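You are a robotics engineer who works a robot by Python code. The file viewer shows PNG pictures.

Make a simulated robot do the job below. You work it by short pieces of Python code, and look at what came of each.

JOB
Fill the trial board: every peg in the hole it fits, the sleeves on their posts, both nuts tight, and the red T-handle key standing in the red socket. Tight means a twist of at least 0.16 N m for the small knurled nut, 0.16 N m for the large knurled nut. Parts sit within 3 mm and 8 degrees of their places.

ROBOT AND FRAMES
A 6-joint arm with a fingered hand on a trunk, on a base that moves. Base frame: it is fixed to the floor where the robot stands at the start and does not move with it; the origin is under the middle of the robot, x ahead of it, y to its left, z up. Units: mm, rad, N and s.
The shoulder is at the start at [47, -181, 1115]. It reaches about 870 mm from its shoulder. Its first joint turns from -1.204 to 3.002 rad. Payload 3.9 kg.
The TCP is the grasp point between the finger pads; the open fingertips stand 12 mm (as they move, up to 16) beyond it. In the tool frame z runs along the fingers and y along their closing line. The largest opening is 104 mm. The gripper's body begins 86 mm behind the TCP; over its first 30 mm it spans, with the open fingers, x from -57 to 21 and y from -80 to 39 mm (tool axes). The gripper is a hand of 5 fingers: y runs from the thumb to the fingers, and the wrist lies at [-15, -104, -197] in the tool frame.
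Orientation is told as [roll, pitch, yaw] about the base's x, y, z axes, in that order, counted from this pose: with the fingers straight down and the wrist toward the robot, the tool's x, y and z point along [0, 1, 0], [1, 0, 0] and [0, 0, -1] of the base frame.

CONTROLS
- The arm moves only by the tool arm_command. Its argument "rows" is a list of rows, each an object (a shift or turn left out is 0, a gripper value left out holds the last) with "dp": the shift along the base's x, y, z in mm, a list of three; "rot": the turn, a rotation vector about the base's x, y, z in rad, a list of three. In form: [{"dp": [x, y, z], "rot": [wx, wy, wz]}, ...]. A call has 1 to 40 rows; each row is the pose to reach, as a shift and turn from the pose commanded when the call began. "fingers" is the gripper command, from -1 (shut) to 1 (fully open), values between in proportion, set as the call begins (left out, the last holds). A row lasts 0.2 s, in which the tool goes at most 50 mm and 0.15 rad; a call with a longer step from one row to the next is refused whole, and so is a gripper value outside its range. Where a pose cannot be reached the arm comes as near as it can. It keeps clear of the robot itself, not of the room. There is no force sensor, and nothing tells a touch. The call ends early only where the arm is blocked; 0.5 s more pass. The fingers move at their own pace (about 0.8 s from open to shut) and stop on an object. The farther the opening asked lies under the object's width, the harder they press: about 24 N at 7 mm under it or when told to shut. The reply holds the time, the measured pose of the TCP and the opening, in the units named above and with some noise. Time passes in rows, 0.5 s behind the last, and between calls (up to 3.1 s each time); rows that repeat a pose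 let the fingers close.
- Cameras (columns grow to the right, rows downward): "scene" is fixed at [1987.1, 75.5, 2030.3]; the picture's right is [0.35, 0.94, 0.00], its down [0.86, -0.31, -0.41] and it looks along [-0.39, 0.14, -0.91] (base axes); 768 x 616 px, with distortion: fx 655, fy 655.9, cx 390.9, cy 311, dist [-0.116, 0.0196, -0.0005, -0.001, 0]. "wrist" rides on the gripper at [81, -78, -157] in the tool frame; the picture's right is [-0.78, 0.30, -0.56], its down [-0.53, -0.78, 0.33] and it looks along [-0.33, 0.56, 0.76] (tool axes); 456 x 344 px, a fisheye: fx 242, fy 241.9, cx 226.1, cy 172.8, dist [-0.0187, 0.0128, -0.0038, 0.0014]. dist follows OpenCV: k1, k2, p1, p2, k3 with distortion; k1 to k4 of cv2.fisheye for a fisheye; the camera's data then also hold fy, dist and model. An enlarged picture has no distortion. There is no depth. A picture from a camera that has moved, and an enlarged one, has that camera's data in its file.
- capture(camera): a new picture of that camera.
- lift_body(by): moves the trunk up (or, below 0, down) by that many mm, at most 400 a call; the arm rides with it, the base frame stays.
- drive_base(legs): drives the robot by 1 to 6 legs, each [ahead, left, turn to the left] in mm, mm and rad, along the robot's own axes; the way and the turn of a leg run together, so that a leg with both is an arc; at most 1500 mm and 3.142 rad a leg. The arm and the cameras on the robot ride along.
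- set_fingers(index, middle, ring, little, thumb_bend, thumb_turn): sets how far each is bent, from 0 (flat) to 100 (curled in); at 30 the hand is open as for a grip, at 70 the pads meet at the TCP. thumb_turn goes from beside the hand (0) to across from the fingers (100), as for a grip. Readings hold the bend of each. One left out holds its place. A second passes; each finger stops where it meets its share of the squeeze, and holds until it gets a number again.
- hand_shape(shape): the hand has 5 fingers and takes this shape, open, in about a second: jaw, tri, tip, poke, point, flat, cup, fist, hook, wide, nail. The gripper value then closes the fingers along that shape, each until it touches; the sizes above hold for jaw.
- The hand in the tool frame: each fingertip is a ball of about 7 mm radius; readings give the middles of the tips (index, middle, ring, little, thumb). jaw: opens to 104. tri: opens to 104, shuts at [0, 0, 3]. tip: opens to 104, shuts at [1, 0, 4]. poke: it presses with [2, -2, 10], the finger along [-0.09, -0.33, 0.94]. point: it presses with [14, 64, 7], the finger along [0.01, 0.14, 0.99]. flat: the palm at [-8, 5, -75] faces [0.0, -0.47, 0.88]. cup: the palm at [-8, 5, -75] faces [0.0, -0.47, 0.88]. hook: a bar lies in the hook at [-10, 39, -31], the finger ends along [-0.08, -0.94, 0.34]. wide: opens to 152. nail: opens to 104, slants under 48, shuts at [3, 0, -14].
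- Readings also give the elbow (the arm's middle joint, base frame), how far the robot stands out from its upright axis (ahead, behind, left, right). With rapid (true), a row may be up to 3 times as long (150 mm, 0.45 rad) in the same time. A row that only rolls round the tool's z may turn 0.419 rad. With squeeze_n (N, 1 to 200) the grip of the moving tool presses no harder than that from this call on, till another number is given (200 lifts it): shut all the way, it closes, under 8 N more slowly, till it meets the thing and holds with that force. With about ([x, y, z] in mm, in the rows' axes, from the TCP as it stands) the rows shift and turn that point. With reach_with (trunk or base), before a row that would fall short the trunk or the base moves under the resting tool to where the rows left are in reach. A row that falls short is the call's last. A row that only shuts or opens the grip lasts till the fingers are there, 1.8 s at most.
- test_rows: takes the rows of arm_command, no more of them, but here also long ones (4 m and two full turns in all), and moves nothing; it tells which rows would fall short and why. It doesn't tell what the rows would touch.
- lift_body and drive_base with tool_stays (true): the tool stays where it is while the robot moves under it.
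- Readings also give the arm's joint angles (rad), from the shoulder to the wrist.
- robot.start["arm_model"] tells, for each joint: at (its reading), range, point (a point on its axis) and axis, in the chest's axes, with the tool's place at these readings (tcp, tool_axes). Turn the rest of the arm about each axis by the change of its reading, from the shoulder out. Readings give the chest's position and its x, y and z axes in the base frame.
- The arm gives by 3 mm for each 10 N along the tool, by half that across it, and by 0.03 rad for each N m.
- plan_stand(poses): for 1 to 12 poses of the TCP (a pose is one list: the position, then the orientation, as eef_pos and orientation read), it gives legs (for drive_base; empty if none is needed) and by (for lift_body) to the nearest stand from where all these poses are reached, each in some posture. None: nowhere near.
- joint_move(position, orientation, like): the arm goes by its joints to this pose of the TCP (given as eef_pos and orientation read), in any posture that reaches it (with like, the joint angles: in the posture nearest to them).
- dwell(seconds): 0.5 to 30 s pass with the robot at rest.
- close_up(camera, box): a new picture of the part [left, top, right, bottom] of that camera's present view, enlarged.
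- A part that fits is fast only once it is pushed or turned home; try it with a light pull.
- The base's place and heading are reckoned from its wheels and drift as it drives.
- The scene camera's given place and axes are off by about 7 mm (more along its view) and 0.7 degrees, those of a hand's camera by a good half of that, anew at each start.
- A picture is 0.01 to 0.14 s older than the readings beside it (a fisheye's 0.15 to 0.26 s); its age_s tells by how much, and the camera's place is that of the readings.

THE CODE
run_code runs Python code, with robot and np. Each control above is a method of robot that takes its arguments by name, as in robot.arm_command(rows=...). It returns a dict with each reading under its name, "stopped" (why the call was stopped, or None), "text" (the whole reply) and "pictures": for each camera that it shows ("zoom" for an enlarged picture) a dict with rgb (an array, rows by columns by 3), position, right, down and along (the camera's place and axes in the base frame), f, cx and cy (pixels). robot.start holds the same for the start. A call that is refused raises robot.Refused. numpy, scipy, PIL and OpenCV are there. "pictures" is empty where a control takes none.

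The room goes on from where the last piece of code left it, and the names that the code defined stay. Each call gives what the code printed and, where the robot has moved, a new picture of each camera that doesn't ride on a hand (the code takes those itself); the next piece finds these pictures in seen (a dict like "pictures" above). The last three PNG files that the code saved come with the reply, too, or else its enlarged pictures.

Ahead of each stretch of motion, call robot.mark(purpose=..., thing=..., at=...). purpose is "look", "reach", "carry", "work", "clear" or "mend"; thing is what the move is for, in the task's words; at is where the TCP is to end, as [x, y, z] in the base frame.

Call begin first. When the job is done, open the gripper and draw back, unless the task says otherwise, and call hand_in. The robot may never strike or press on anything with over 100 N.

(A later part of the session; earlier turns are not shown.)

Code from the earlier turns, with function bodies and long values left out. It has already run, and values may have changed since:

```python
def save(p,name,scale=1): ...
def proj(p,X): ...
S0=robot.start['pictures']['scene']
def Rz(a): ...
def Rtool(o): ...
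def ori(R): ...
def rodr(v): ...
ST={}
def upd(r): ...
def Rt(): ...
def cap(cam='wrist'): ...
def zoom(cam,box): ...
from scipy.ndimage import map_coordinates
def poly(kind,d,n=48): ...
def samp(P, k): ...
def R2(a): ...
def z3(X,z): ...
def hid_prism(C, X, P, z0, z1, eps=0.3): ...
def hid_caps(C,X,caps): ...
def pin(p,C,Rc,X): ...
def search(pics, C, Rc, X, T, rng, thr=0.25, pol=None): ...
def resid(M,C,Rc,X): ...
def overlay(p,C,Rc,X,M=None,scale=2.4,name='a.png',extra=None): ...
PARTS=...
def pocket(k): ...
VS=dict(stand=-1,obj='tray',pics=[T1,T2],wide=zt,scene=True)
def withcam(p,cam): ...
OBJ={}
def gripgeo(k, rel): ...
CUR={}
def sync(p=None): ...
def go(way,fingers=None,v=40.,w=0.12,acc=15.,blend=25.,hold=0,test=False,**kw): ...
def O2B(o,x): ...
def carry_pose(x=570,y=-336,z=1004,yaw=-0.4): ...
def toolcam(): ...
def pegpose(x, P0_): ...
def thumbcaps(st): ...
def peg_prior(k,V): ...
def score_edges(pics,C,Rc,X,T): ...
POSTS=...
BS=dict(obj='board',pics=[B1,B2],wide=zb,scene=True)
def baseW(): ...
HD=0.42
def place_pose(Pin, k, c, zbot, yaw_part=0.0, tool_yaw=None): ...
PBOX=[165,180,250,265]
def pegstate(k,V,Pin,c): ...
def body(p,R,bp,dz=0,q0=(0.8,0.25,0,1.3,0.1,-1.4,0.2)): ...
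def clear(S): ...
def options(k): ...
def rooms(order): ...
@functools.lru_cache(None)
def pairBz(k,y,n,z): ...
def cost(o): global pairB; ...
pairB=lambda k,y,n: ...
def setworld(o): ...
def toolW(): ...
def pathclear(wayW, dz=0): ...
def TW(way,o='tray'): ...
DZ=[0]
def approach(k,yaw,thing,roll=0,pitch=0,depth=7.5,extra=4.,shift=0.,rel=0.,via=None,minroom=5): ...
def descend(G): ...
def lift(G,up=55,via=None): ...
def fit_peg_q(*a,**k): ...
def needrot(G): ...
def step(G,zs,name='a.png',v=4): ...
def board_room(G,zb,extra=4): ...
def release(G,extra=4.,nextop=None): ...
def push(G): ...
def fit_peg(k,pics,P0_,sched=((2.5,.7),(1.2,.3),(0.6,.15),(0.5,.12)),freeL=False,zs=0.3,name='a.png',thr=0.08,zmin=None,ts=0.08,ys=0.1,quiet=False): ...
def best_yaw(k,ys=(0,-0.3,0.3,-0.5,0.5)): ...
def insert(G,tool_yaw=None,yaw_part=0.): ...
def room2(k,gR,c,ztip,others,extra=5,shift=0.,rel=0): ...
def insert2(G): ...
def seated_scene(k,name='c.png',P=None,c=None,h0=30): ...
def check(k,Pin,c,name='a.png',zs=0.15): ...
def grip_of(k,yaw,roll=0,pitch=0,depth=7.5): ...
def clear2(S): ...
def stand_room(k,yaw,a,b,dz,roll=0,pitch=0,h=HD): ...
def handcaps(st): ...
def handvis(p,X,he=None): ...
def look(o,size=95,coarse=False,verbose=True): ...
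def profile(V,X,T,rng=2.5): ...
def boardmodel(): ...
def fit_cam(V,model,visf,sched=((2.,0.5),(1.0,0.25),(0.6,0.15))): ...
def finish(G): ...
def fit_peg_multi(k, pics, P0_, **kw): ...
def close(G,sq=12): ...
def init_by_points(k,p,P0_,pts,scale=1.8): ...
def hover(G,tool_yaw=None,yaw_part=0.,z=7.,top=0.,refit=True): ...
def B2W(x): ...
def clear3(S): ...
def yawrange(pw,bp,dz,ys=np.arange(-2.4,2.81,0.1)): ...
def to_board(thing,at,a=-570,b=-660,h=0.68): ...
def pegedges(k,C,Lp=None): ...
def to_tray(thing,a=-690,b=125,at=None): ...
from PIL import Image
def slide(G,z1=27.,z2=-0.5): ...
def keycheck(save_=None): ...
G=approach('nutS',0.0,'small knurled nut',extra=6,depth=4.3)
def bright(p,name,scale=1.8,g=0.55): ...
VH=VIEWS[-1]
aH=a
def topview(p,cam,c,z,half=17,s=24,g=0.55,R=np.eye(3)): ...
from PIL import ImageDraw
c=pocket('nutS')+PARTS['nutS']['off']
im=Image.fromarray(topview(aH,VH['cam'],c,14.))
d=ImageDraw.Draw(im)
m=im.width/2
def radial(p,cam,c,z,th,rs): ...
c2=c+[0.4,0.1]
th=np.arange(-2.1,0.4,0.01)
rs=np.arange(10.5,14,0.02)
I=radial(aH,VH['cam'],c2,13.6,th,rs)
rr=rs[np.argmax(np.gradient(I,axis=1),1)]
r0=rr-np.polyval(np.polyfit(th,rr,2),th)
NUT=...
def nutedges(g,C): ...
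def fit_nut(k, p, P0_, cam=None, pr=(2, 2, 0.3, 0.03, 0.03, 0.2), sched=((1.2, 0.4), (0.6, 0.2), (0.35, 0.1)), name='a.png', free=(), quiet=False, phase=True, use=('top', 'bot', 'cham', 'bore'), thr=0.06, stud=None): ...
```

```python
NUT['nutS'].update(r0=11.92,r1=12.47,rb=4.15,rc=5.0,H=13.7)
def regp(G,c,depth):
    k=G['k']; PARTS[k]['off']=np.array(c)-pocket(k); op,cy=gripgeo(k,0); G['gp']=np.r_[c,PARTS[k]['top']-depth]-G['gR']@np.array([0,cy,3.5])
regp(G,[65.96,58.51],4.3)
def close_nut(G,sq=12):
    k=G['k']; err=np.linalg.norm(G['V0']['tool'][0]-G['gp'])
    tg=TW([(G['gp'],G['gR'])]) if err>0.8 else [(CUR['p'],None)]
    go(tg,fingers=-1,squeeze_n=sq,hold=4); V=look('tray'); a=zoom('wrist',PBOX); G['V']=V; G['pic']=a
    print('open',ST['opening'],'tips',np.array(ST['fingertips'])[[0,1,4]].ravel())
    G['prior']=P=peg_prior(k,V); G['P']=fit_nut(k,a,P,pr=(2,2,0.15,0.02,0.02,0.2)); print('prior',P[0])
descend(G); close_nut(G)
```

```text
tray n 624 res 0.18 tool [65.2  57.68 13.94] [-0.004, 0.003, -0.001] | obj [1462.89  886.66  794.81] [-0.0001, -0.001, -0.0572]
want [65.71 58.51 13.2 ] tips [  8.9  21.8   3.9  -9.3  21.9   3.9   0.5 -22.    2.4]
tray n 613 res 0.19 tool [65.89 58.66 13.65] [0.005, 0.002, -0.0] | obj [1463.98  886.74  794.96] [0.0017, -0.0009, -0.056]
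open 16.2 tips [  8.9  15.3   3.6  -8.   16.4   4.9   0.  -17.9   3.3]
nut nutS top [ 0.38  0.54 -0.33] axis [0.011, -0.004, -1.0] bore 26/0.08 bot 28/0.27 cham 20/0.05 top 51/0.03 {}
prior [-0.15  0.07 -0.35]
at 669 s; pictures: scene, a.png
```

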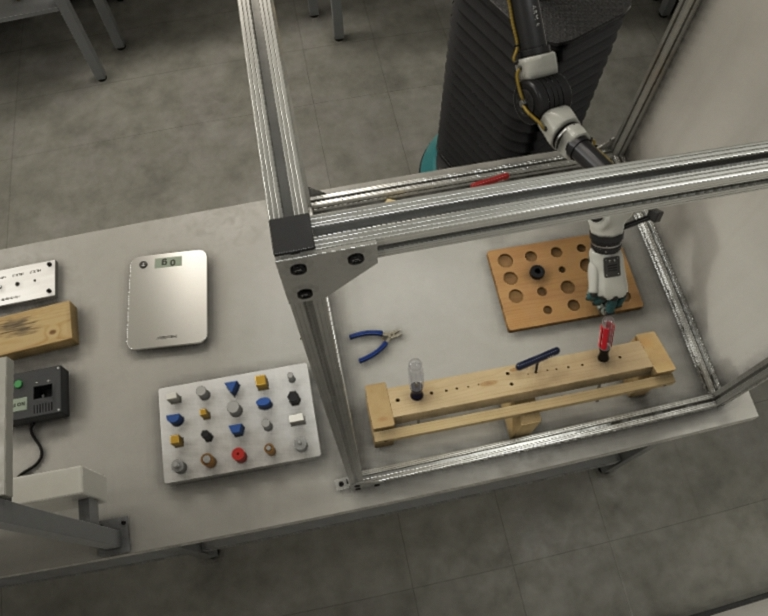

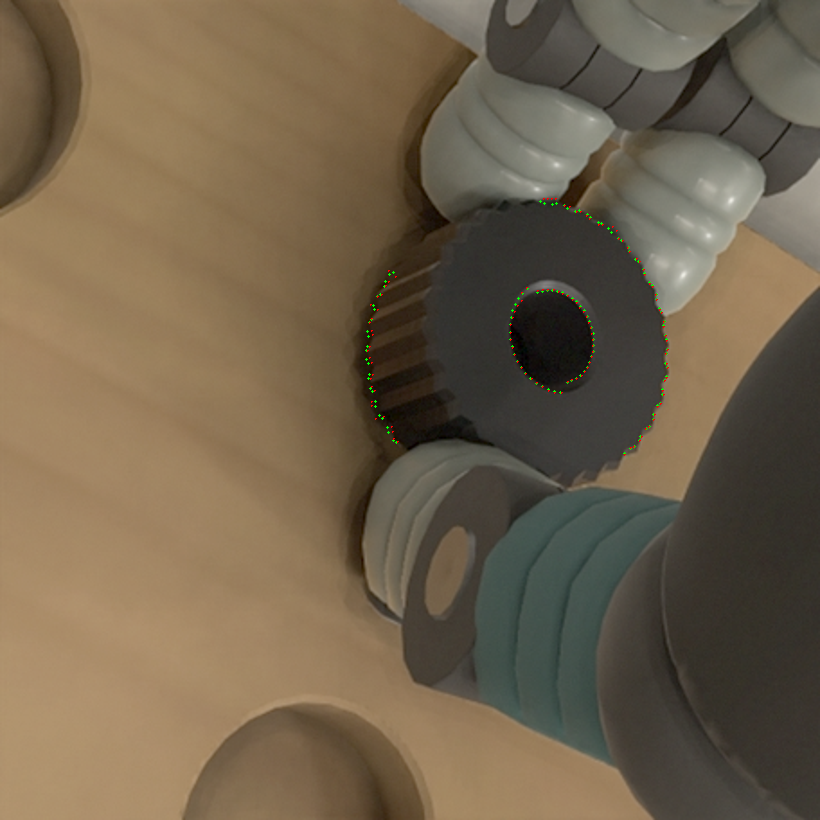

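```python
def lift_nut(G,up=55,via=None):
    k=G['k']; PARTS[k]['where']='hand'; ST['held']=(NUT[k]['r1']+2,12); c=POSTS[k]['c']; G['c']=c
    robot.mark(purpose='carry',thing=G['thing'],at=[float(x) for x in O2B('board',np.r_[c,52])])
    cp,cR=carry_pose(z=1004+DZ[0]); way=[(CUR['p']+[0,0,up],None)]+TW(via or [])+[(cp,cR)]
    t,R=OBJ['tray']; cl,bad=pathclear([(R.T@(p-t),None if r is None else R.T@r) for p,r in way],DZ[0]); print('room on the way up',cl); assert cl[0]>=3
    go(way,v=35,acc=7,blend=20,hold=1)
    a=zoom('wrist',PBOX); G['pic']=a; G['P']=fit_nut(k,a,G['P'],pr=(2,2,0.2,0.05,0.05,0.2),name='b.png'); print('open',ST['opening'])
lift_nut(G)
P_=fit_nut('nutS',G['pic'],G['P'],pr=(2,2,0.1,0.005,0.005,0.2),free=('H',),name=None)
```

```text
room on the way up (23.0, 'table')
nut nutS top [-0.05  1.07 -0.29] axis [-0.007, -0.007, -1.0] bore 26/0.10 bot 30/0.23 cham 20/0.05 top 51/0.04 {}
open 18.3
nut nutS top [-0.04  1.07 -0.29] axis [-0.007, -0.007, -1.0] bore 26/0.09 bot 30/0.09 cham 20/0.05 top 50/0.03 {'H': np.float64(13.22)}
at 672 s; pictures: scene, b.png
```

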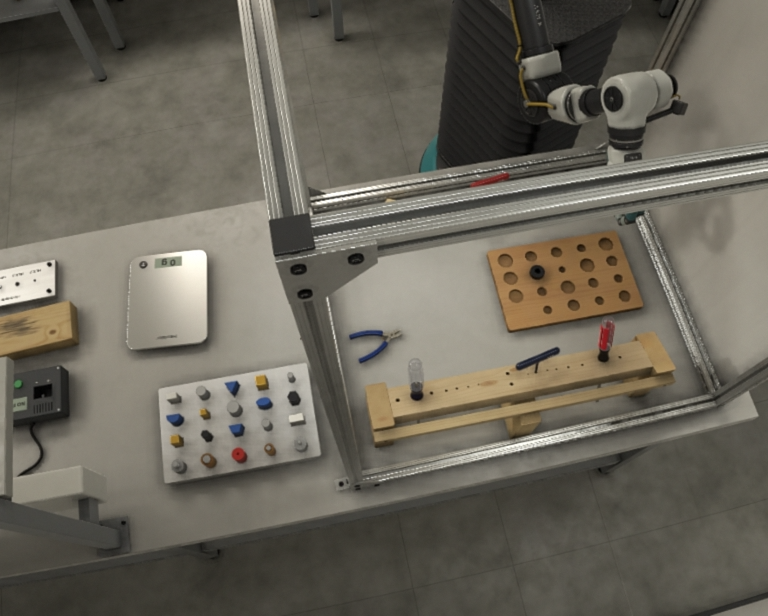

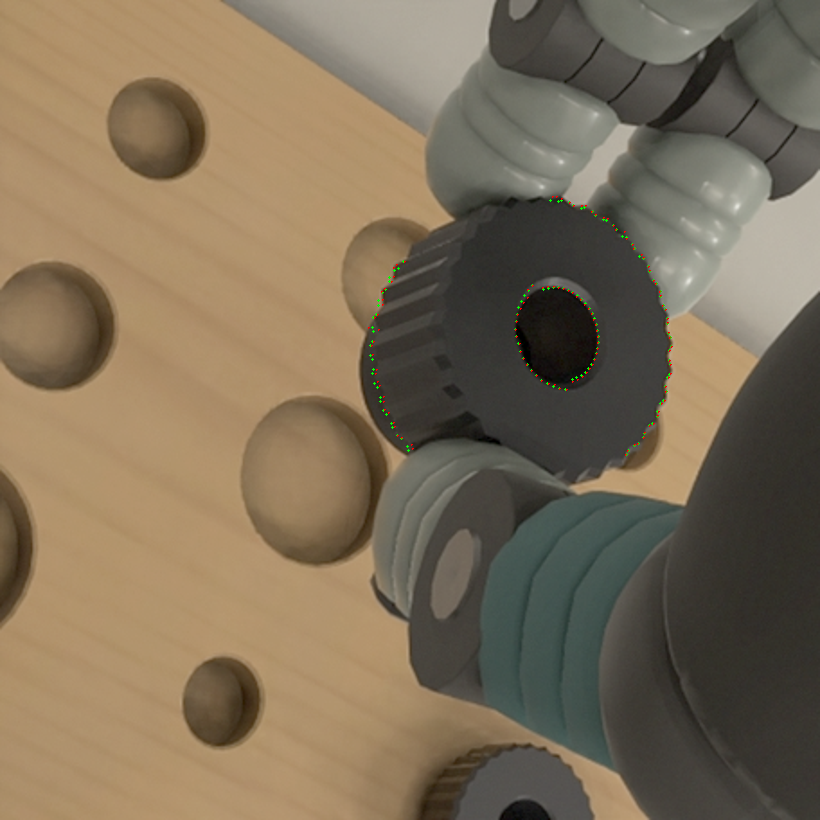

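```python
NUT['nutS']['H']=13.25
a=G['pic']; w=cap()
Ct,Rtc=toolcam(); t,R=G['P']
zb=zoom('wrist',[PBOX[0]+(PBOX[2]-PBOX[0])*0.36,PBOX[1]+(PBOX[3]-PBOX[1])*0.2,PBOX[0]+(PBOX[2]-PBOX[0])*0.86,PBOX[1]+(PBOX[3]-PBOX[1])*0.7]); bright(zb,'a.png',2,0.5)
print(PBOX,zb['rgb'].shape)
C=R.T@(Ct-t); best=[]
ang=np.arctan2(C[1],C[0])+np.linspace(-0.9,0.9,40); u=np.c_[np.cos(ang),np.sin(ang)]
for r in np.arange(6,12.1,0.25):
    row=[]
    for z in np.arange(14,32,0.25):
        X=z3(u*r,-z); T=z3(np.c_[-u[:,1],u[:,0]],0); ok=~hid_caps(Ct,X@R.T+t,thumbcaps(a['st']))&~hid_prism(C,X,poly('round',[24.6],32),-12.7,0,0.)
        if ok.sum()<10: continue
        row.append((score_edges([a],C,Rtc@R,X[ok],T[ok])*ok.sum(),z,ok.sum()))
    if row: print(r,np.round(max(row),2))
```

```text
[165, 180, 250, 265] (456, 456, 3)
6.0 [44.87 27.   40.  ]
6.25 [47.04 26.5  40.  ]
6.5 [50.53 26.   40.  ]
6.75 [50.84 25.5  40.  ]
7.0 [52.1  25.25 40.  ]
7.25 [56.16 24.75 40.  ]
7.5 [59.77 24.25 40.  ]
7.75 [62.8  23.75 40.  ]
8.0 [65.63 23.25 40.  ]
8.25 [66.29 22.75 39.  ]
8.5 [64.25 22.25 38.  ]
8.75 [61.91 21.75 38.  ]
9.0 [59.  21.5 37. ]
9.25 [57.18 21.   37.  ]
9.5 [53.24 20.5  36.  ]
9.75 [48.96 20.   35.  ]
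10.0 [45.55 19.5  35.  ]
10.25 [40.97 19.   35.  ]
10.5 [37.93 18.75 34.  ]
10.75 [36.97 18.25 34.  ]
11.0 [33.96 17.75 33.  ]
11.25 [31.67 17.25 33.  ]
11.5 [29.63 17.   33.  ]
11.75 [29.15 16.5  33.  ]
12.0 [27.82 16.   32.  ]
at 672 s; pictures: a.png
```

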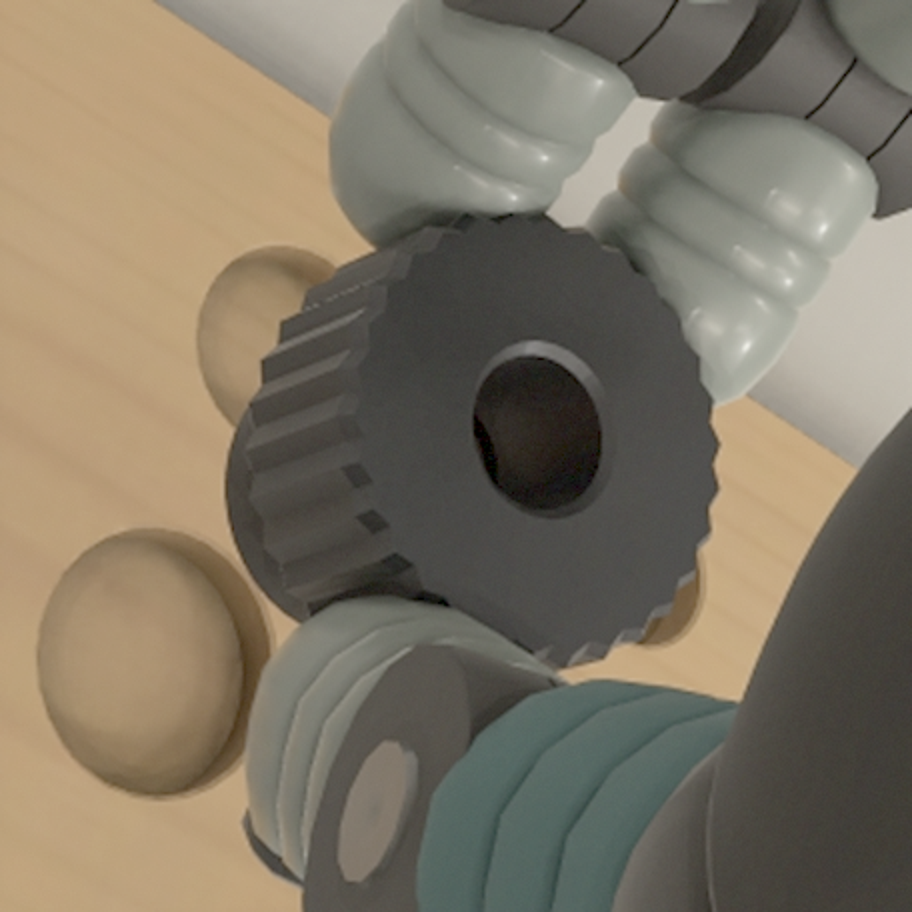

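```python
c=pocket('nutS'); uv=proj(withcam(S0,VS['cam']),np.r_[c,0]); p=zoom('scene',[uv[0]-50,uv[1]-40,uv[0]+50,uv[1]+40]); C,Rc=VS['cam']
for nm,cc in (('nutS',pocket('nutS')),('slS',pocket('slS'))):
    if nm=='slS': uv=proj(withcam(S0,VS['cam']),np.r_[cc,0]); p=zoom('scene',[uv[0]-50,uv[1]-40,uv[0]+50,uv[1]+40])
    else: save(p,'a.png',1.2)
    best=[]
    for r in np.arange(7,13,0.05):
        x,t=samp(poly('round',[2*r]),1); best.append((score_edges([p],C,Rc,z3(x+cc,0),z3(t,0)),r))
    print(nm,max(best))
```

```text
nutS (np.float64(0.5229606079725961), np.float64(10.24999999999999))
slS (np.float64(0.4807005725616224), np.float64(10.199999999999989))
at 672 s; pictures: a.png
```

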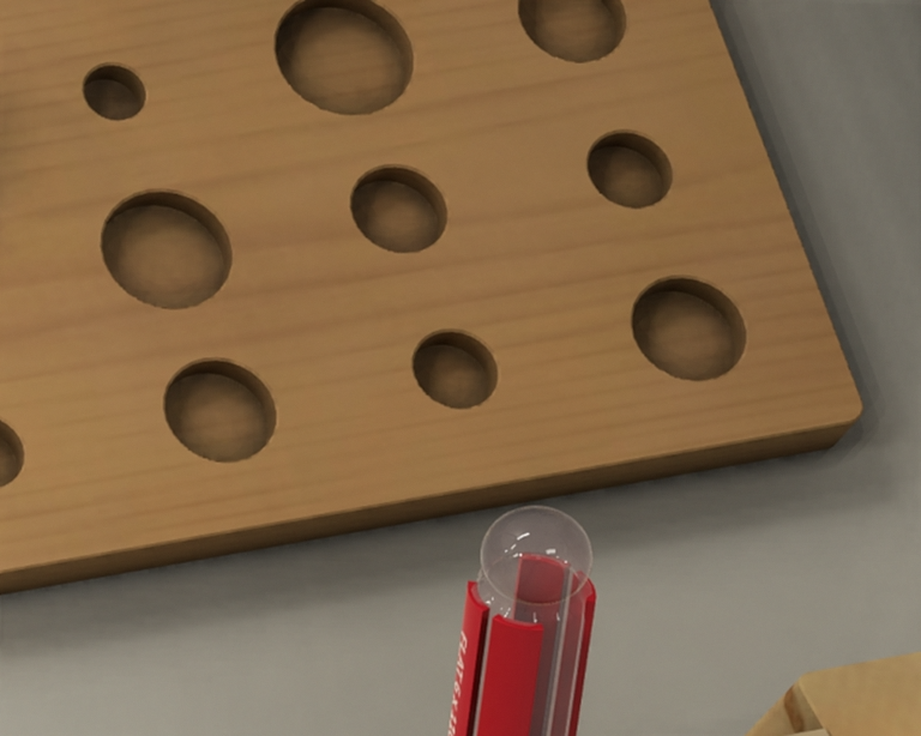

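```python
PARTS['nutS']['len']=22.; PARTS['nutL']['len']=22.; NUT['nutS'].update(rk=9.,Lk=21.45); NUT['nutL'].update(rk=11.,Lk=21.45,H=13.25); ST['held']=(14.5,22)
_ne=nutedges
def nutedges(g,C):
    X,T,L,ok=_ne(g,C); a=np.arange(72)*2*np.pi/72; u=np.c_[np.cos(a),np.sin(a)]; Xk=z3(u*g['rk'],-g['Lk'])
    d=C[:2]/np.linalg.norm(C[:2]); f=(g['Lk']-g['H']+g['c'])/(C[2]+g['Lk']); xy=Xk[:,:2]+f*(C[:2]-Xk[:,:2]); okk=(u@d>0.3)&(np.linalg.norm(xy,axis=1)>g['r1']+0.25)
    return np.r_[X,Xk],np.r_[T,z3(np.c_[-u[:,1],u[:,0]],0)],np.r_[L,['col']*72],np.r_[ok,okk]
import functools
fit_nut=functools.partial(fit_nut,use=('top','bot','cham','bore','col')) if not isinstance(fit_nut,functools.partial) else fit_nut
G['P']=fit_nut('nutS',G['pic'],G['P'],pr=(2,2,0.15,0.05,0.05,0.2),name=None)
for h,b_ in ((0.82,-650),(0.82,-635),(0.75,-630)):
    w=[]
    for f in np.linspace(0,1,6):
        bp=(-760+f*195,b_,HD+f*(h-HD)); p_=np.r_[bp[:2],0]+Rz(bp[2])@np.array([570,-336,210]); S,q,e=body(p_,Rtool([0,0,bp[2]-0.4]),bp,0); w.append(clear(S))
    print(h,b_,w, yawrange(B2W(np.r_[POSTS['nutS']['c'],48]),(-580,b_,h),-120))
```

```text
nut nutS top [-0.03  1.09 -0.27] axis [-0.002, -0.004, -1.0] bore 26/0.10 bot 30/0.10 cham 20/0.06 col 19/0.02 top 51/0.03 {}
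0.82 -650 [(101.0, 'posts'), (97.0, 'posts'), (91.0, 'posts'), (77.0, 'posts'), (66.0, 'posts'), (57.0, 'posts')] ((-1.0, 'ik2'), (1.2, 'ik2'))
0.82 -635 [(89.0, 'posts'), (86.0, 'posts'), (78.0, 'posts'), (65.0, 'posts'), (51.0, 'posts'), (43.0, 'posts')] ((-1.0, 'str'), (1.2, 'ik2'))
0.75 -630 [(86.0, 'posts'), (87.0, 'posts'), (84.0, 'posts'), (76.0, 'posts'), (65.0, 'posts'), (60.0, 'posts')] ((-0.9, 'str'), (1.1, 'str'))
at 672 s; pictures: none, as the robot has not moved
```

```python
V=to_board('small knurled nut',np.r_[POSTS['nutS']['c'],62],a=-566,b=-655,h=0.83)
save(V['plain'],'a.png',2)
tB,RB=OBJ['board']; tT,RTt=OBJ['tray']; bw=baseW()
for dz in (-80,-100,-120,-140): print(dz,yawrange(B2W(np.r_[POSTS['nutS']['c'],48]),bw,dz),yawrange(B2W(np.r_[POSTS['nutS']['c'],62]),bw,dz))
c=POSTS['nutS']['c']
for yaw in (0.8,1.0,1.1): print(yaw,go(TW([(np.r_[c,195],Rtool([0,0,yaw]))],'board'),test=True)['text'][:150])
```

```text
coarse board score 0.245 [ -0.01   2.   -12.67]
board n 304 res 0.07 tool [-126.08  243.23  198.03] [-0.005, 0.003, 0.425] | obj [1606.81  143.15  803.5 ] [0.0017, -0.005, -0.0572]
base [-570.37 -671.84    0.82]
-80 ((-0.9, 'ik2'), (1.2, 'ik4')) ((-0.9, 'ik2'), (1.2, 'ik2'))
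-100 ((-0.9, 'str'), (1.2, 'str')) ((-0.9, 'str'), (1.2, 'str'))
-120 ((-1.0, 'ik2'), (1.3, 'ik4')) ((-1.0, 'str'), (1.3, 'ik4'))
-140 ((-1.0, 'str'), (1.3, 'ik2')) ((-1.0, 'str'), (1.3, 'ik2'))
0.8 every row is in reach
fingertips at the last pose, as now bent (base frame): [[1710.0, 3.0, 996.0], [1719.0, -12.0, 996.0], [1710.0, -37.0, 1066.0], [
1.0 every row is in reach
fingertips at the last pose, as now bent (base frame): [[1706.0, 4.0, 996.0], [1718.0, -8.0, 996.0], [1715.0, -34.0, 1066.0], [1
1.1 every row is in reach
fingertips at the last pose, as now bent (base frame): [[1705.0, 4.0, 996.0], [1718.0, -6.0, 996.0], [1717.0, -33.0, 1066.0], [1
at 683 s; pictures: scene, a.png
```

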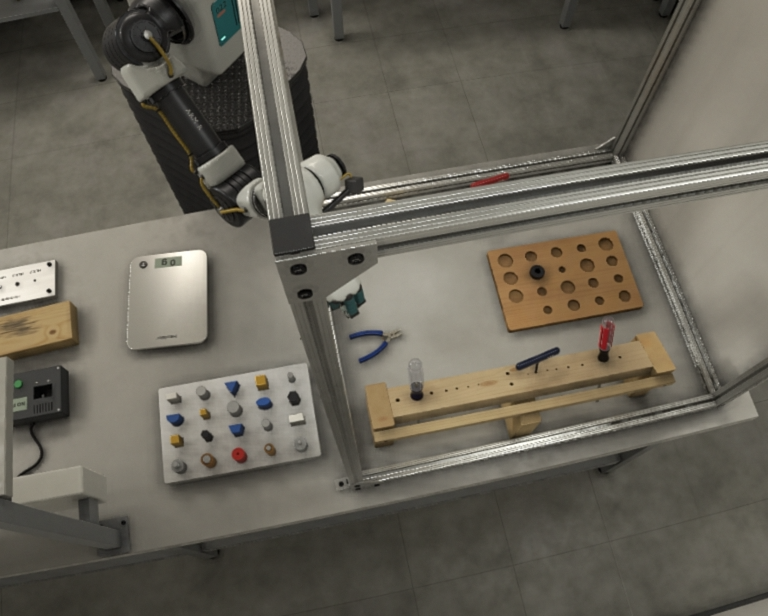

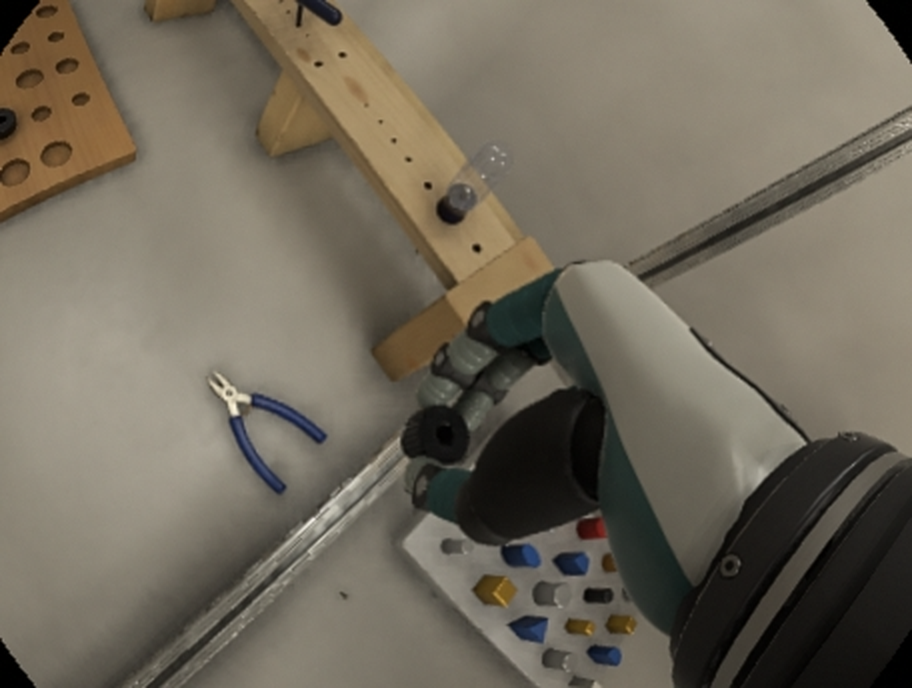

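```python
def boardpath(wayB,dz=None):
    tB,RB=OBJ['board']; tT,RTt=OBJ['tray']
    return pathclear([(RTt.T@(tB+RB@np.array(p,float)-tT),None if r is None else RTt.T@RB@r) for p,r in wayB],DZ[0] if dz is None else dz)
k='nutS'; c=POSTS[k]['c']; Y0=1.05
pp,pR=place_pose(G['P'],k,c,40+10+120,0,tool_yaw=Y0); print(pp,boardpath([(pp,pR)]))
assert boardpath([(pp,pR)])[0][0]>20
go(TW([(pp,pR)],'board'),v=38,acc=8,hold=1)
r=upd(robot.lift_body(by=-120)); DZ[0]-=120; upd(robot.dwell(seconds=0.5)); print(r['stopped'],ST['trunk travel left (down, up)'],ST['elbow'],ST['joint angles']); sync()
def checkn(G,name='a.png',pr=(1,1,0.15,0.03,0.03,0.2),**kw):
    k=G['k']; V=look('board',verbose=False); a=zoom('wrist',PBOX); V['peg']=a; G['V']=V; G['pic']=a
    G['P']=fit_nut(k,a,G['P'],pr=pr,name=name,**kw); t,R=V['tool']
    print('  board n',V['n'],'res %.2f'%V['res'],'tool',t,ori(R).round(3).tolist(),'open',ST['opening']); G['s']=pegstate(k,V,G['P'],G['c'])
checkn(G); save(G['V']['plain'],'b.png',2)
```

```text
[ 69.9  115.07 191.73] ((41.0, 'posts'), np.False_)
None [-185.0, 272.0] [1341.5, -78.9, 963.8] [1.178, 0.768, 0.0, 1.047, 0.84, -1.574, -0.543]
nut nutS top [ 0.28  0.77 -0.23] axis [0.011, -0.004, -1.0] bore 26/0.10 bot 27/0.09 cham 19/0.05 col 17/0.05 top 50/0.05 {}
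  board n 314 res 0.04 tool [ 66.41 112.78  73.88] [0.001, -0.001, 1.049] open 16.9
  -> nutS bottom off [-3.65 -2.44 52.11] top off [-3.92 -2.42 74.11] yaw 0.935
at 689 s; pictures: scene, a.png, b.png
```

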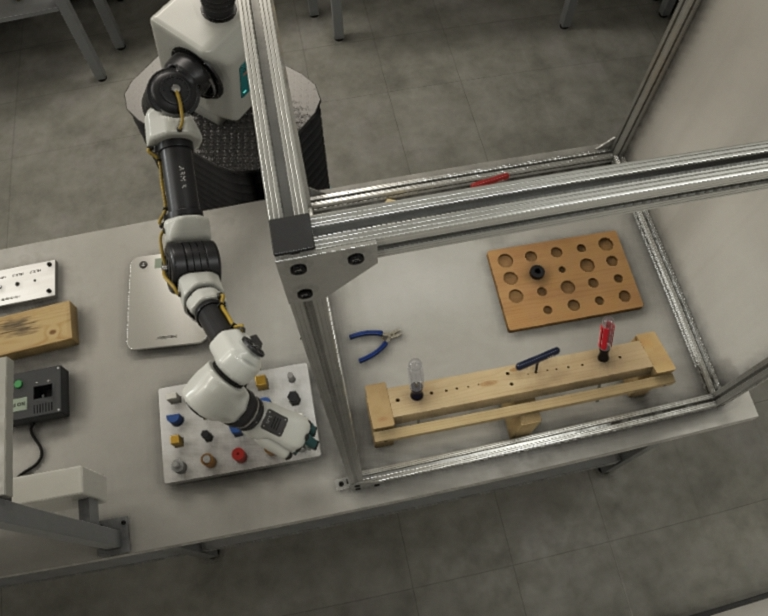

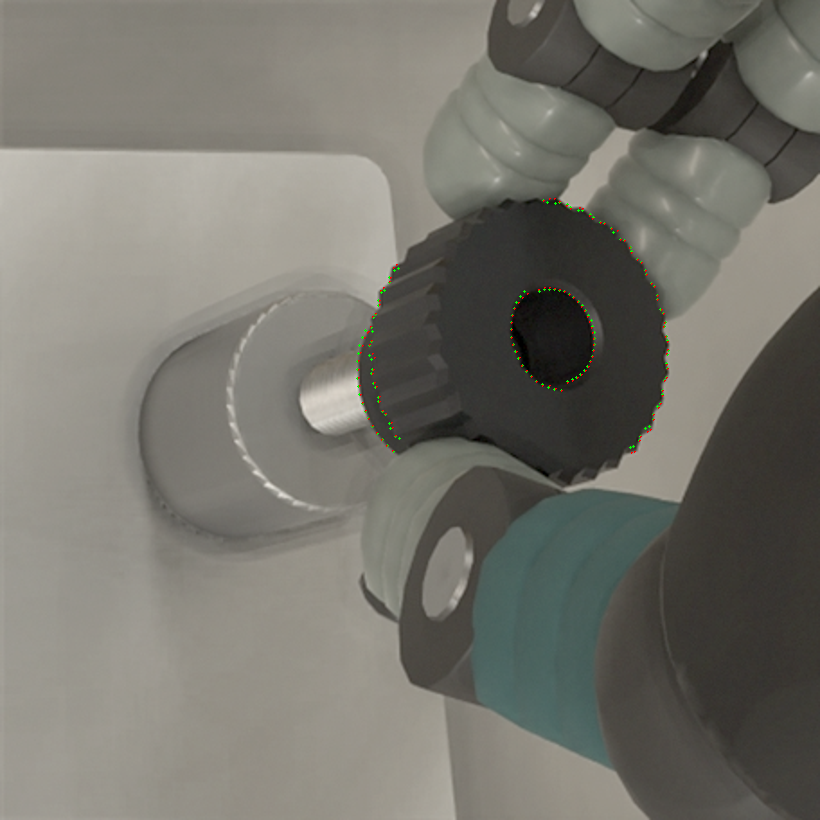

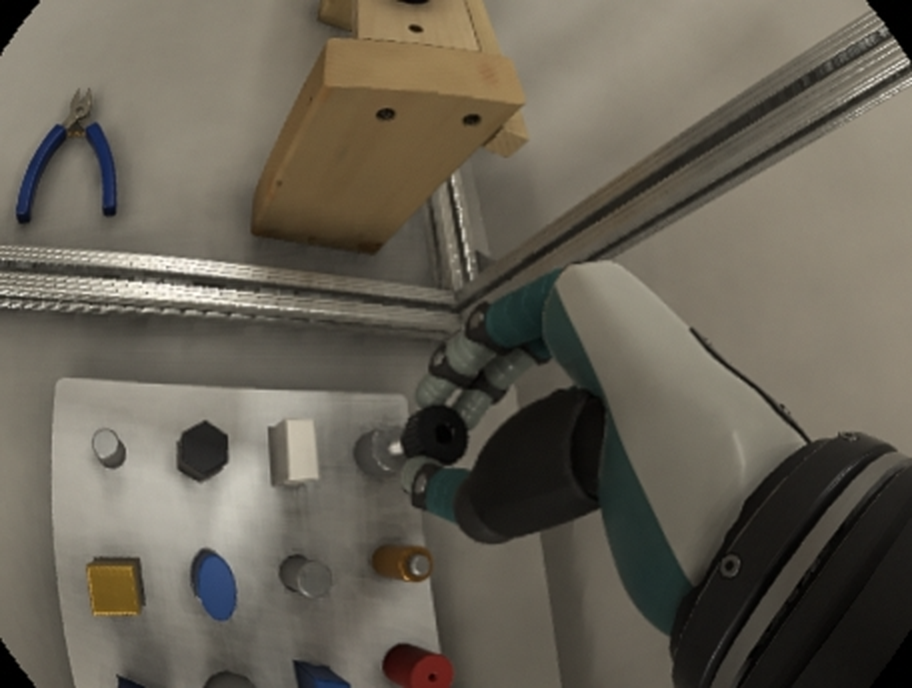

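```python
V=G['V']; w=withcam(V['plain'],V['cam']); sp=zoom('scene',[260,330,460,510]); s_=withcam(sp,BS['cam'])
def drawbox(p,c,h,z0,z1,scale,name,ang=0):
    im=Image.fromarray(p['rgb']).resize((int(p['rgb'].shape[1]*scale),int(p['rgb'].shape[0]*scale)),Image.BICUBIC); d=ImageDraw.Draw(im)
    for sx in (-1,1):
        for sy in (-1,1):
            X=np.c_[np.tile(np.array(c)+R2(ang)@[sx*h,sy*h],(40,1)),np.linspace(z0,z1,40)]
            for u,v in (proj(p,X)+0.5)*scale: d.ellipse([u-1.2,v-1.2,u+1.2,v+1.2],fill=(255,0,0))
    im.save(name)
drawbox(w,(152,205),15,-25,300,2,'a.png'); drawbox(s_,(152,205),15,-25,500,1.3,'b.png')
```

```text
at 689 s; pictures: a.png, b.png
```

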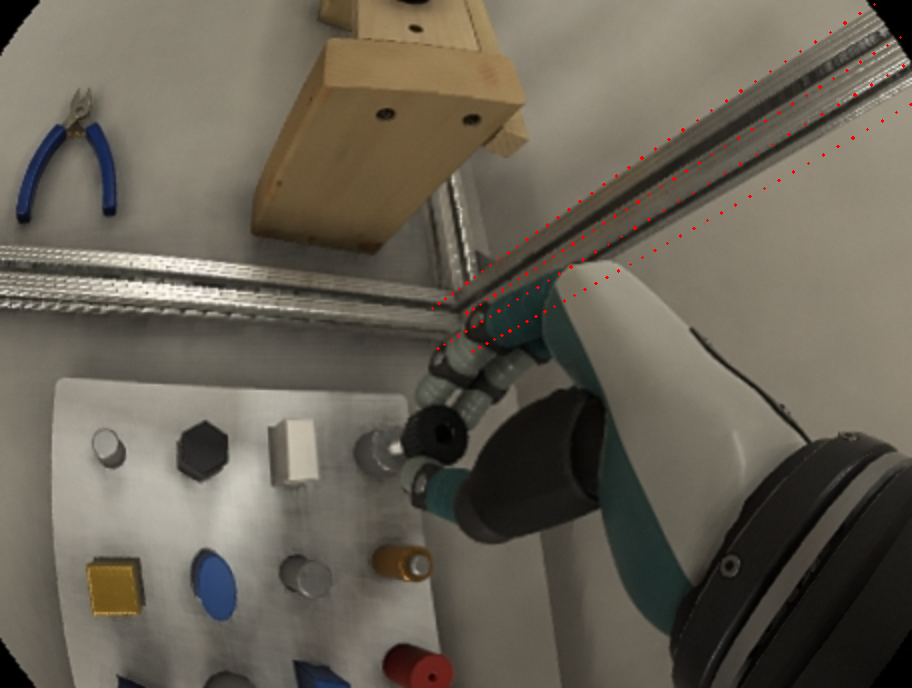

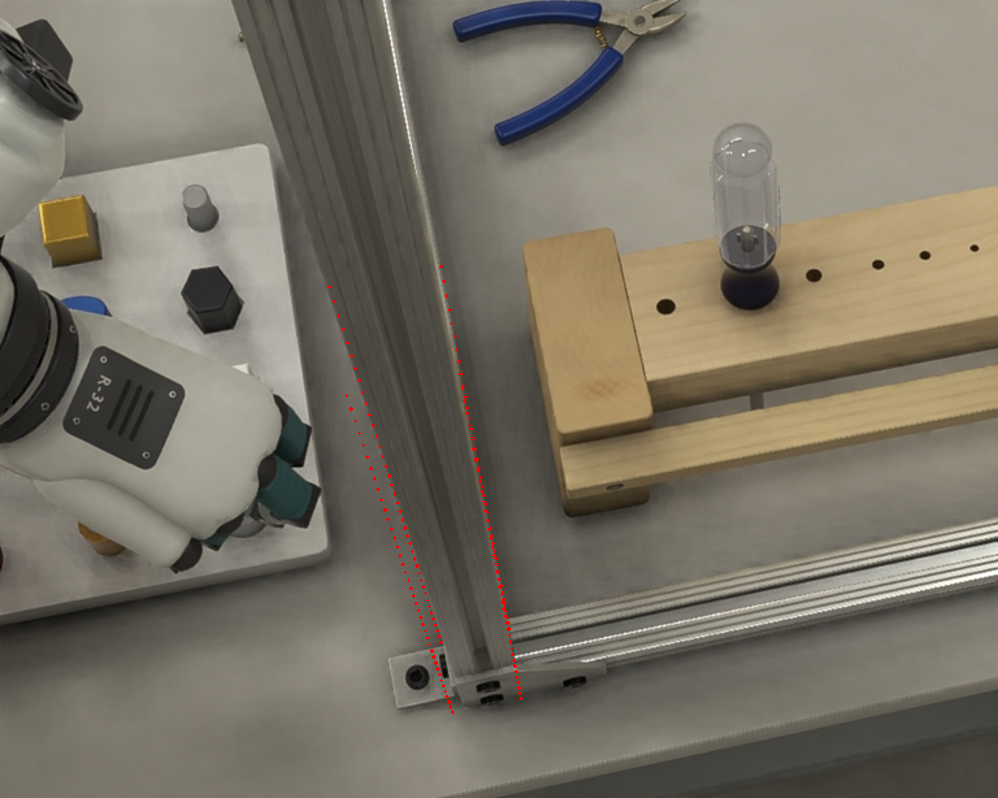

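```python
G['keep']=True; G['yp']=0.
def stepn(G,zs,v=4,rot=False,yaw=None,**kw):
    k=G['k']; t,R=G['V']['tool']; y=ori(R)[2] if yaw is None else yaw
    pR=Rtool([0,0,y]) if rot else R
    pp=np.r_[G['c'],0]-pR@(G['P'][0]+G['P'][1]@[0,0,-PARTS[k]['len']])
    go([(O2B('board',pp+[0,0,z]),OBJ['board'][1]@pR) for z in zs],v=v,acc=2,blend=1,hold=2); checkn(G,**kw)
stepn(G,[44,40.5],v=5)
```

```text
nut nutS top [-0.31  0.55 -0.19] axis [0.004, -0.005, -1.0] bore 26/0.09 bot 30/0.09 cham 20/0.05 col 19/0.03 top 50/0.06 {}
  board n 299 res 0.05 tool [ 71.22 115.31  62.36] [0.001, 0.0, 1.049] open 16.9
  -> nutS bottom off [ 1.41 -0.3  40.55] top off [ 1.3  -0.36 62.55] yaw 0.968
at 692 s; pictures: scene, a.png
```

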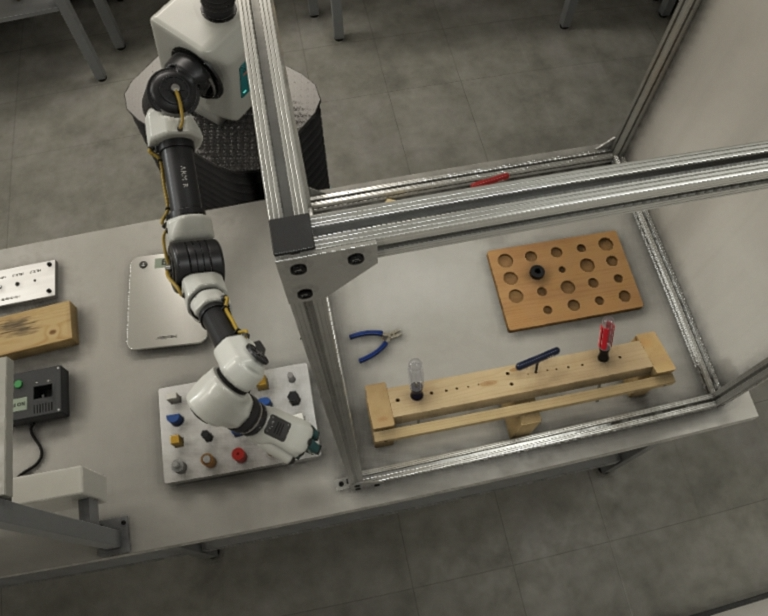

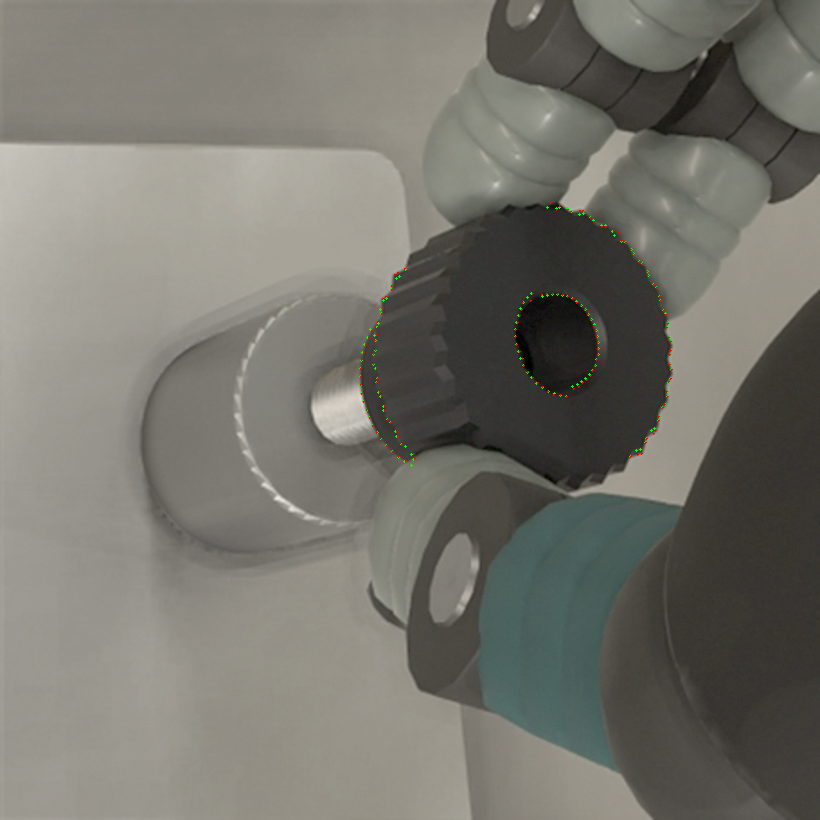

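```python
robot.mark(purpose='work',thing=G['thing'],at=[float(x) for x in O2B('board',np.r_[c,46])])
stepn(G,[39.8,35.5],v=2.5,pr=(1,1,0.4,0.03,0.03,0.2)); print(np.array(ST['fingertips'])[[0,1,4]])
```

```text
nut nutS top [-0.41  0.6  -0.03] axis [0.001, -0.008, -1.0] bore 26/0.10 bot 31/0.07 cham 19/0.05 col 20/0.01 top 51/0.04 {}
  board n 283 res 0.05 tool [ 69.88 116.28  57.13] [-0.0, -0.001, 1.048] open 16.9
  -> nutS bottom off [ 0.19  0.75 35.16] top off [ 0.06  0.59 57.16] yaw 0.973
[[  9.4  15.2   3.8]
 [ -8.9  15.9   3.9]
 [ -1.6 -18.2   2.2]]
at 693 s; pictures: scene, a.png
```

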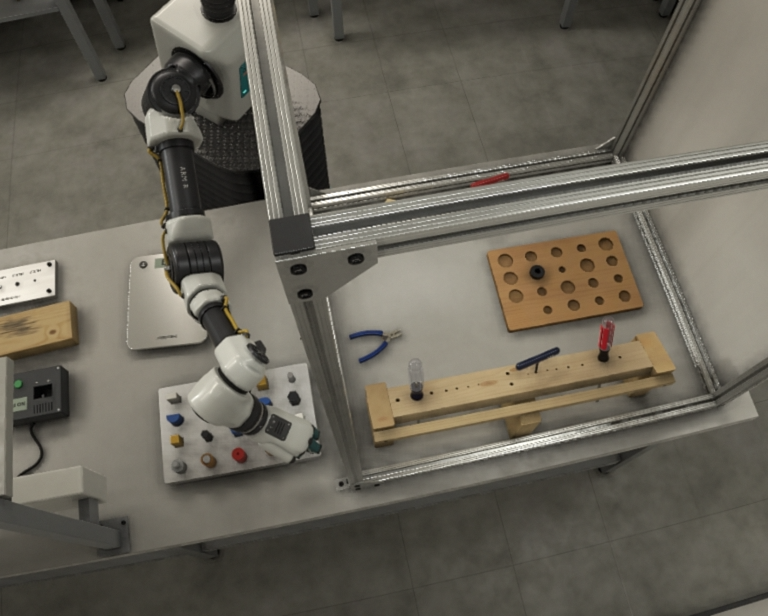

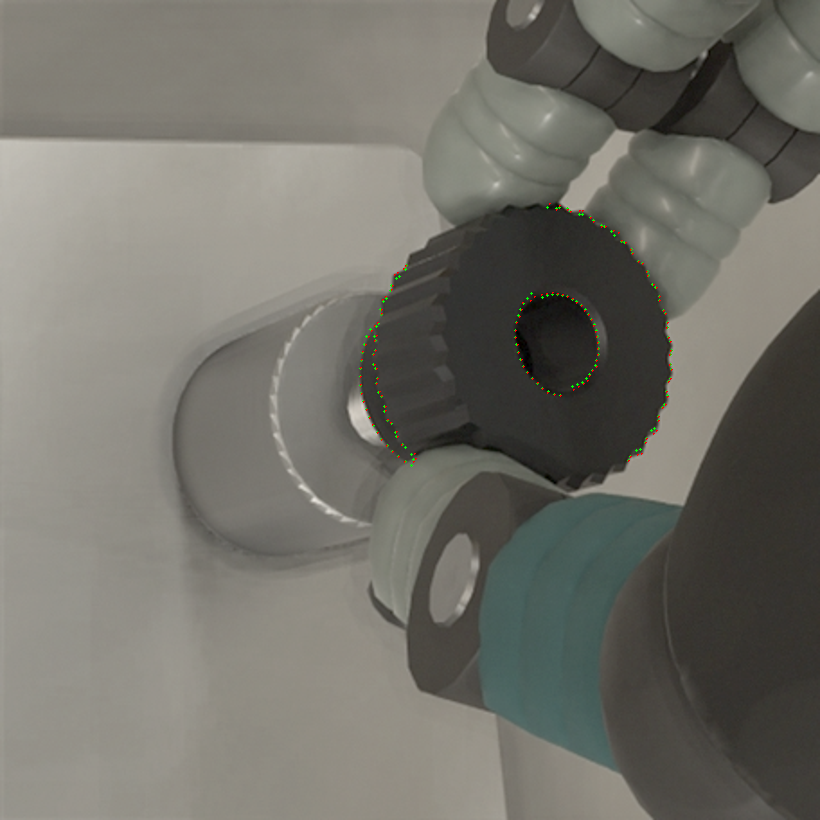

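```python
stepn(G,[31.],v=2.5,pr=(1,1,0.4,0.03,0.03,0.2)); print(np.array(ST['fingertips'])[[0,1,4]])
```

```text
nut nutS top [-0.46  0.62  0.04] axis [-0.002, -0.008, -1.0] bore 25/0.09 bot 32/0.08 cham 19/0.06 col 19/0.04 top 51/0.04 {}
  board n 272 res 0.05 tool [ 70.26 115.51  52.41] [-0.0, 0.001, 1.049] open 16.9
  -> nutS bottom off [ 0.53 -0.03 30.37] top off [ 0.5  -0.17 52.37] yaw 0.976
[[  9.4  15.2   3.8]
 [ -8.9  15.9   3.9]
 [ -1.6 -18.2   2.2]]
at 694 s; pictures: scene, a.png
```

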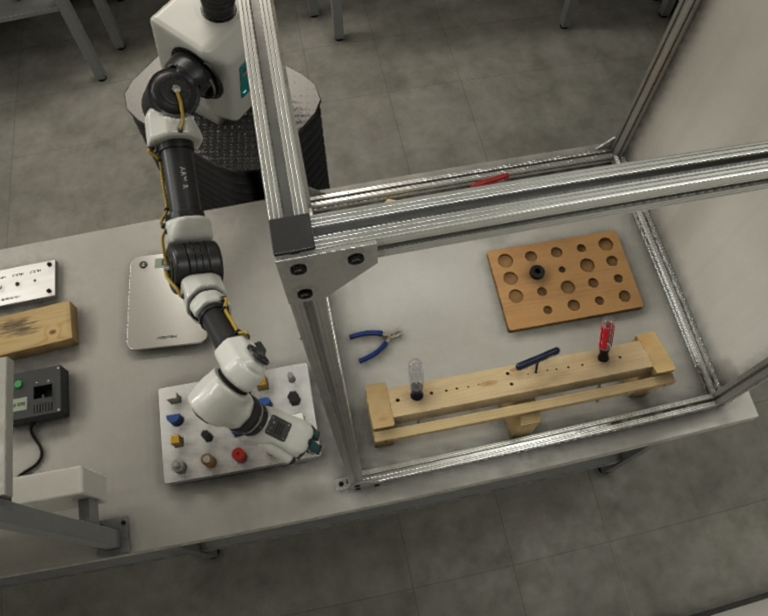

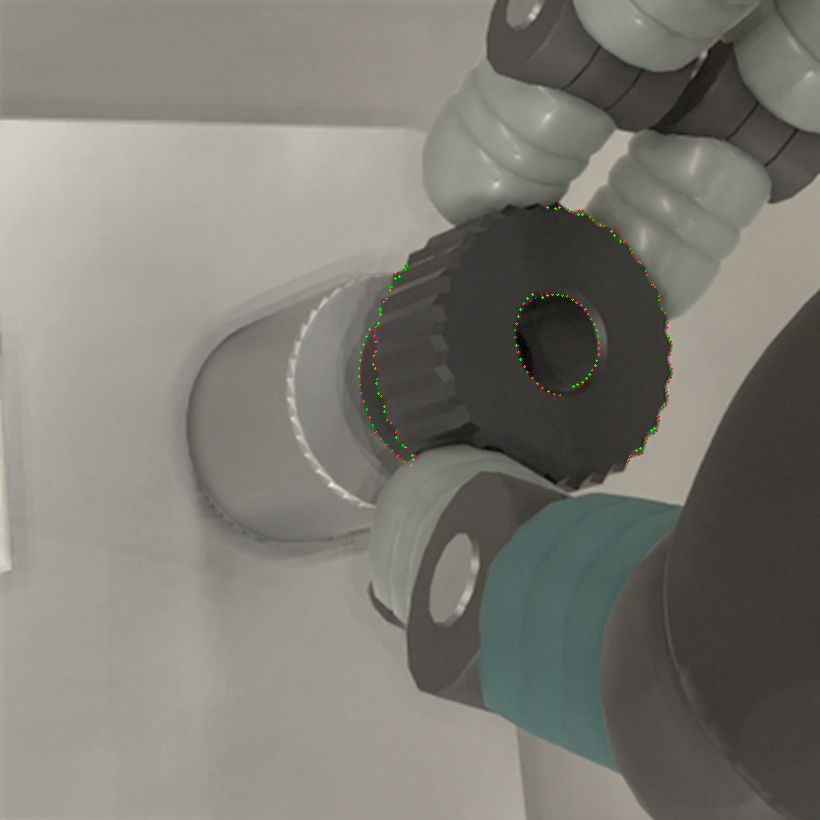

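```python
stepn(G,[26.],v=2.5,pr=(1,1,0.4,0.03,0.03,0.2)); print(np.array(ST['fingertips'])[[0,1,4]])
```

```text
nut nutS top [-0.69  1.47 -0.21] axis [0.007, -0.007, -1.0] bore 25/0.08 bot 27/0.05 cham 20/0.07 col 16/0.04 top 50/0.03 {}
  board n 272 res 0.04 tool [ 69.47 115.35  50.22] [-0.002, -0.001, 1.049] open 17.1
  -> nutS bottom off [ 0.6   0.33 28.44] top off [ 0.33  0.27 50.43] yaw 0.968
[[  9.   16.    4.1]
 [ -8.9  15.9   3.9]
 [ -0.1 -16.8   3.2]]
at 695 s; pictures: scene, a.png
```

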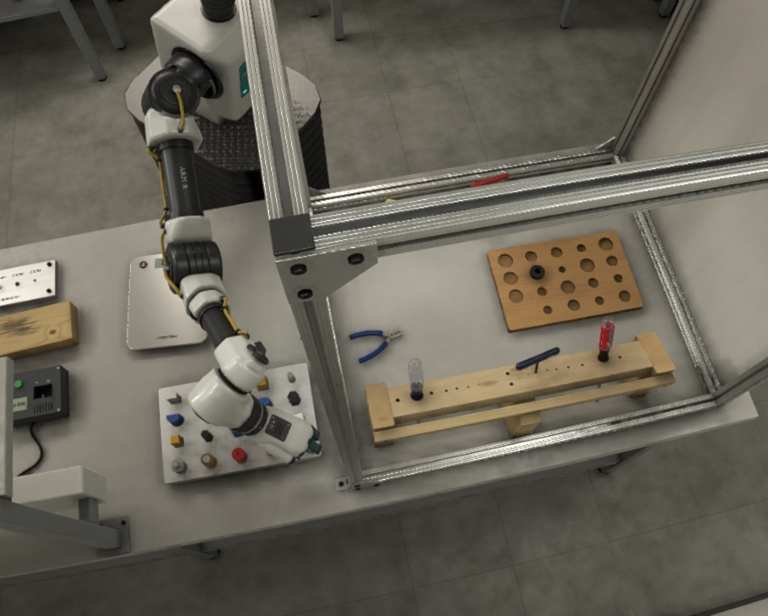

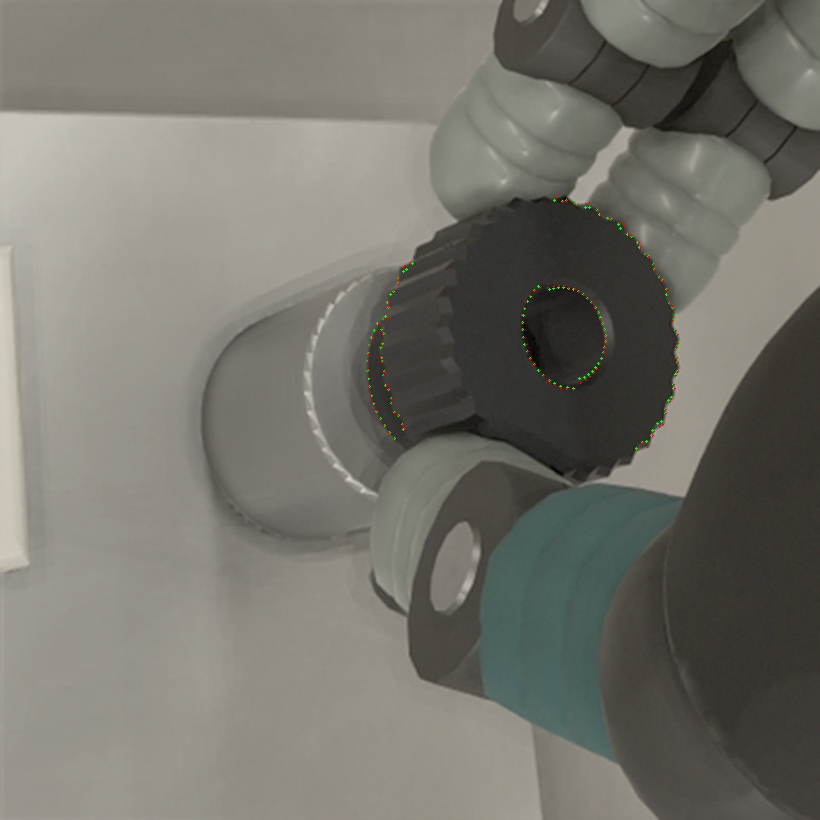

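```python
EAX=np.array([-0.2,0.6,0.])
def rollrows(dy,d=(0,0,0),pre=0,post=2,w=0.15,acc=0.05,mid=(0,0,0)):
    n=1
    while True:
        sp=np.array([min(w,acc*(i+1),acc*(n-i)) for i in range(n)])
        if sp.sum()>=abs(dy): break
        n+=1
    s=np.cumsum(sp)/sp.sum(); Rb=OBJ['board'][1]; e=CUR['R']@EAX; d=Rb@np.array(d,float); mid=Rb@np.array(mid,float); ax=np.array([0,0,1.])
    rows=[dict(dp=[float(x) for x in e-rodr(ax*f*dy)@e+f*d+4*f*(1-f)*mid],rot=[float(x) for x in ax*f*dy]) for f in s]
    return [dict(dp=[0.,0.,0.],rot=[0.,0.,0.])]*pre+rows+[rows[-1]]*post
def roll(dy,d=(0,0,0),pre=0,post=2,w=0.15,acc=0.05,mid=(0,0,0),**kw):
    rows=rollrows(dy,d,pre,post,w,acc,mid); r=upd(robot.arm_command(rows=rows,**kw))
    CUR['p']=CUR['p']+np.array(rows[-1]['dp']); CUR['R']=rodr(np.array(rows[-1]['rot']))@CUR['R']
    if r.get('stopped'): sync(); raise RuntimeError('stopped: '+str(r['stopped']))
def phase(P,k): 
    N=NUT[k]['N']; a=np.arctan2(P[1][0,0],P[1][1,0]); return (a+np.pi/N)%(2*np.pi/N)-np.pi/N
print(robot.test_rows(rows=rollrows(-1.83))['text'][:200], len(rollrows(-1.83)))
t,R=G['V']['tool']; print(boardpath([(t,Rtool([0,0,y])) for y in (0.5,0,-0.5,-0.8)]))
ph0=phase(G['P'],'nutS')
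roll(-1.83,d=(0,0,-0.35)); checkn(G,pr=(1,1,0.4,0.03,0.03,0.2)); print('phase',ph0,phase(G['P'],'nutS'),np.array(ST['fingertips'])[[0,1,4]].ravel(),ST['joint angles'])
```

```text
every row is in reach
fingertips at the last pose, as now bent (base frame): [[1719.0, -20.0, 847.0], [1703.0, -29.0, 847.0], [1679.0, -20.0, 917.0], [1668.0, -26.0, 922.0], [1693.0, 3.0, 848.0]] 17
((35.0, 'posts'), np.False_)
nut nutS top [ 0.33  1.41 -0.28] axis [-0.003, -0.012, -1.0] bore 26/0.09 bot 29/0.08 cham 19/0.04 col 17/0.04 top 51/0.03 {}
  board n 198 res 0.06 tool [ 68.77 116.01  49.1 ] [-0.003, -0.001, -0.773] open 17.3
  -> nutS bottom off [-0.27 -0.95 27.38] top off [-0.46 -0.74 49.38] yaw -0.840
phase -0.0805530281594393 -0.0665281895928813 [  9.   16.    4.1  -8.9  15.9   3.9   0.8 -17.5   3.4] [1.262, 0.41, 0.0, 0.801, -0.419, -1.676, 1.166]
at 699 s; pictures: scene, a.png
```

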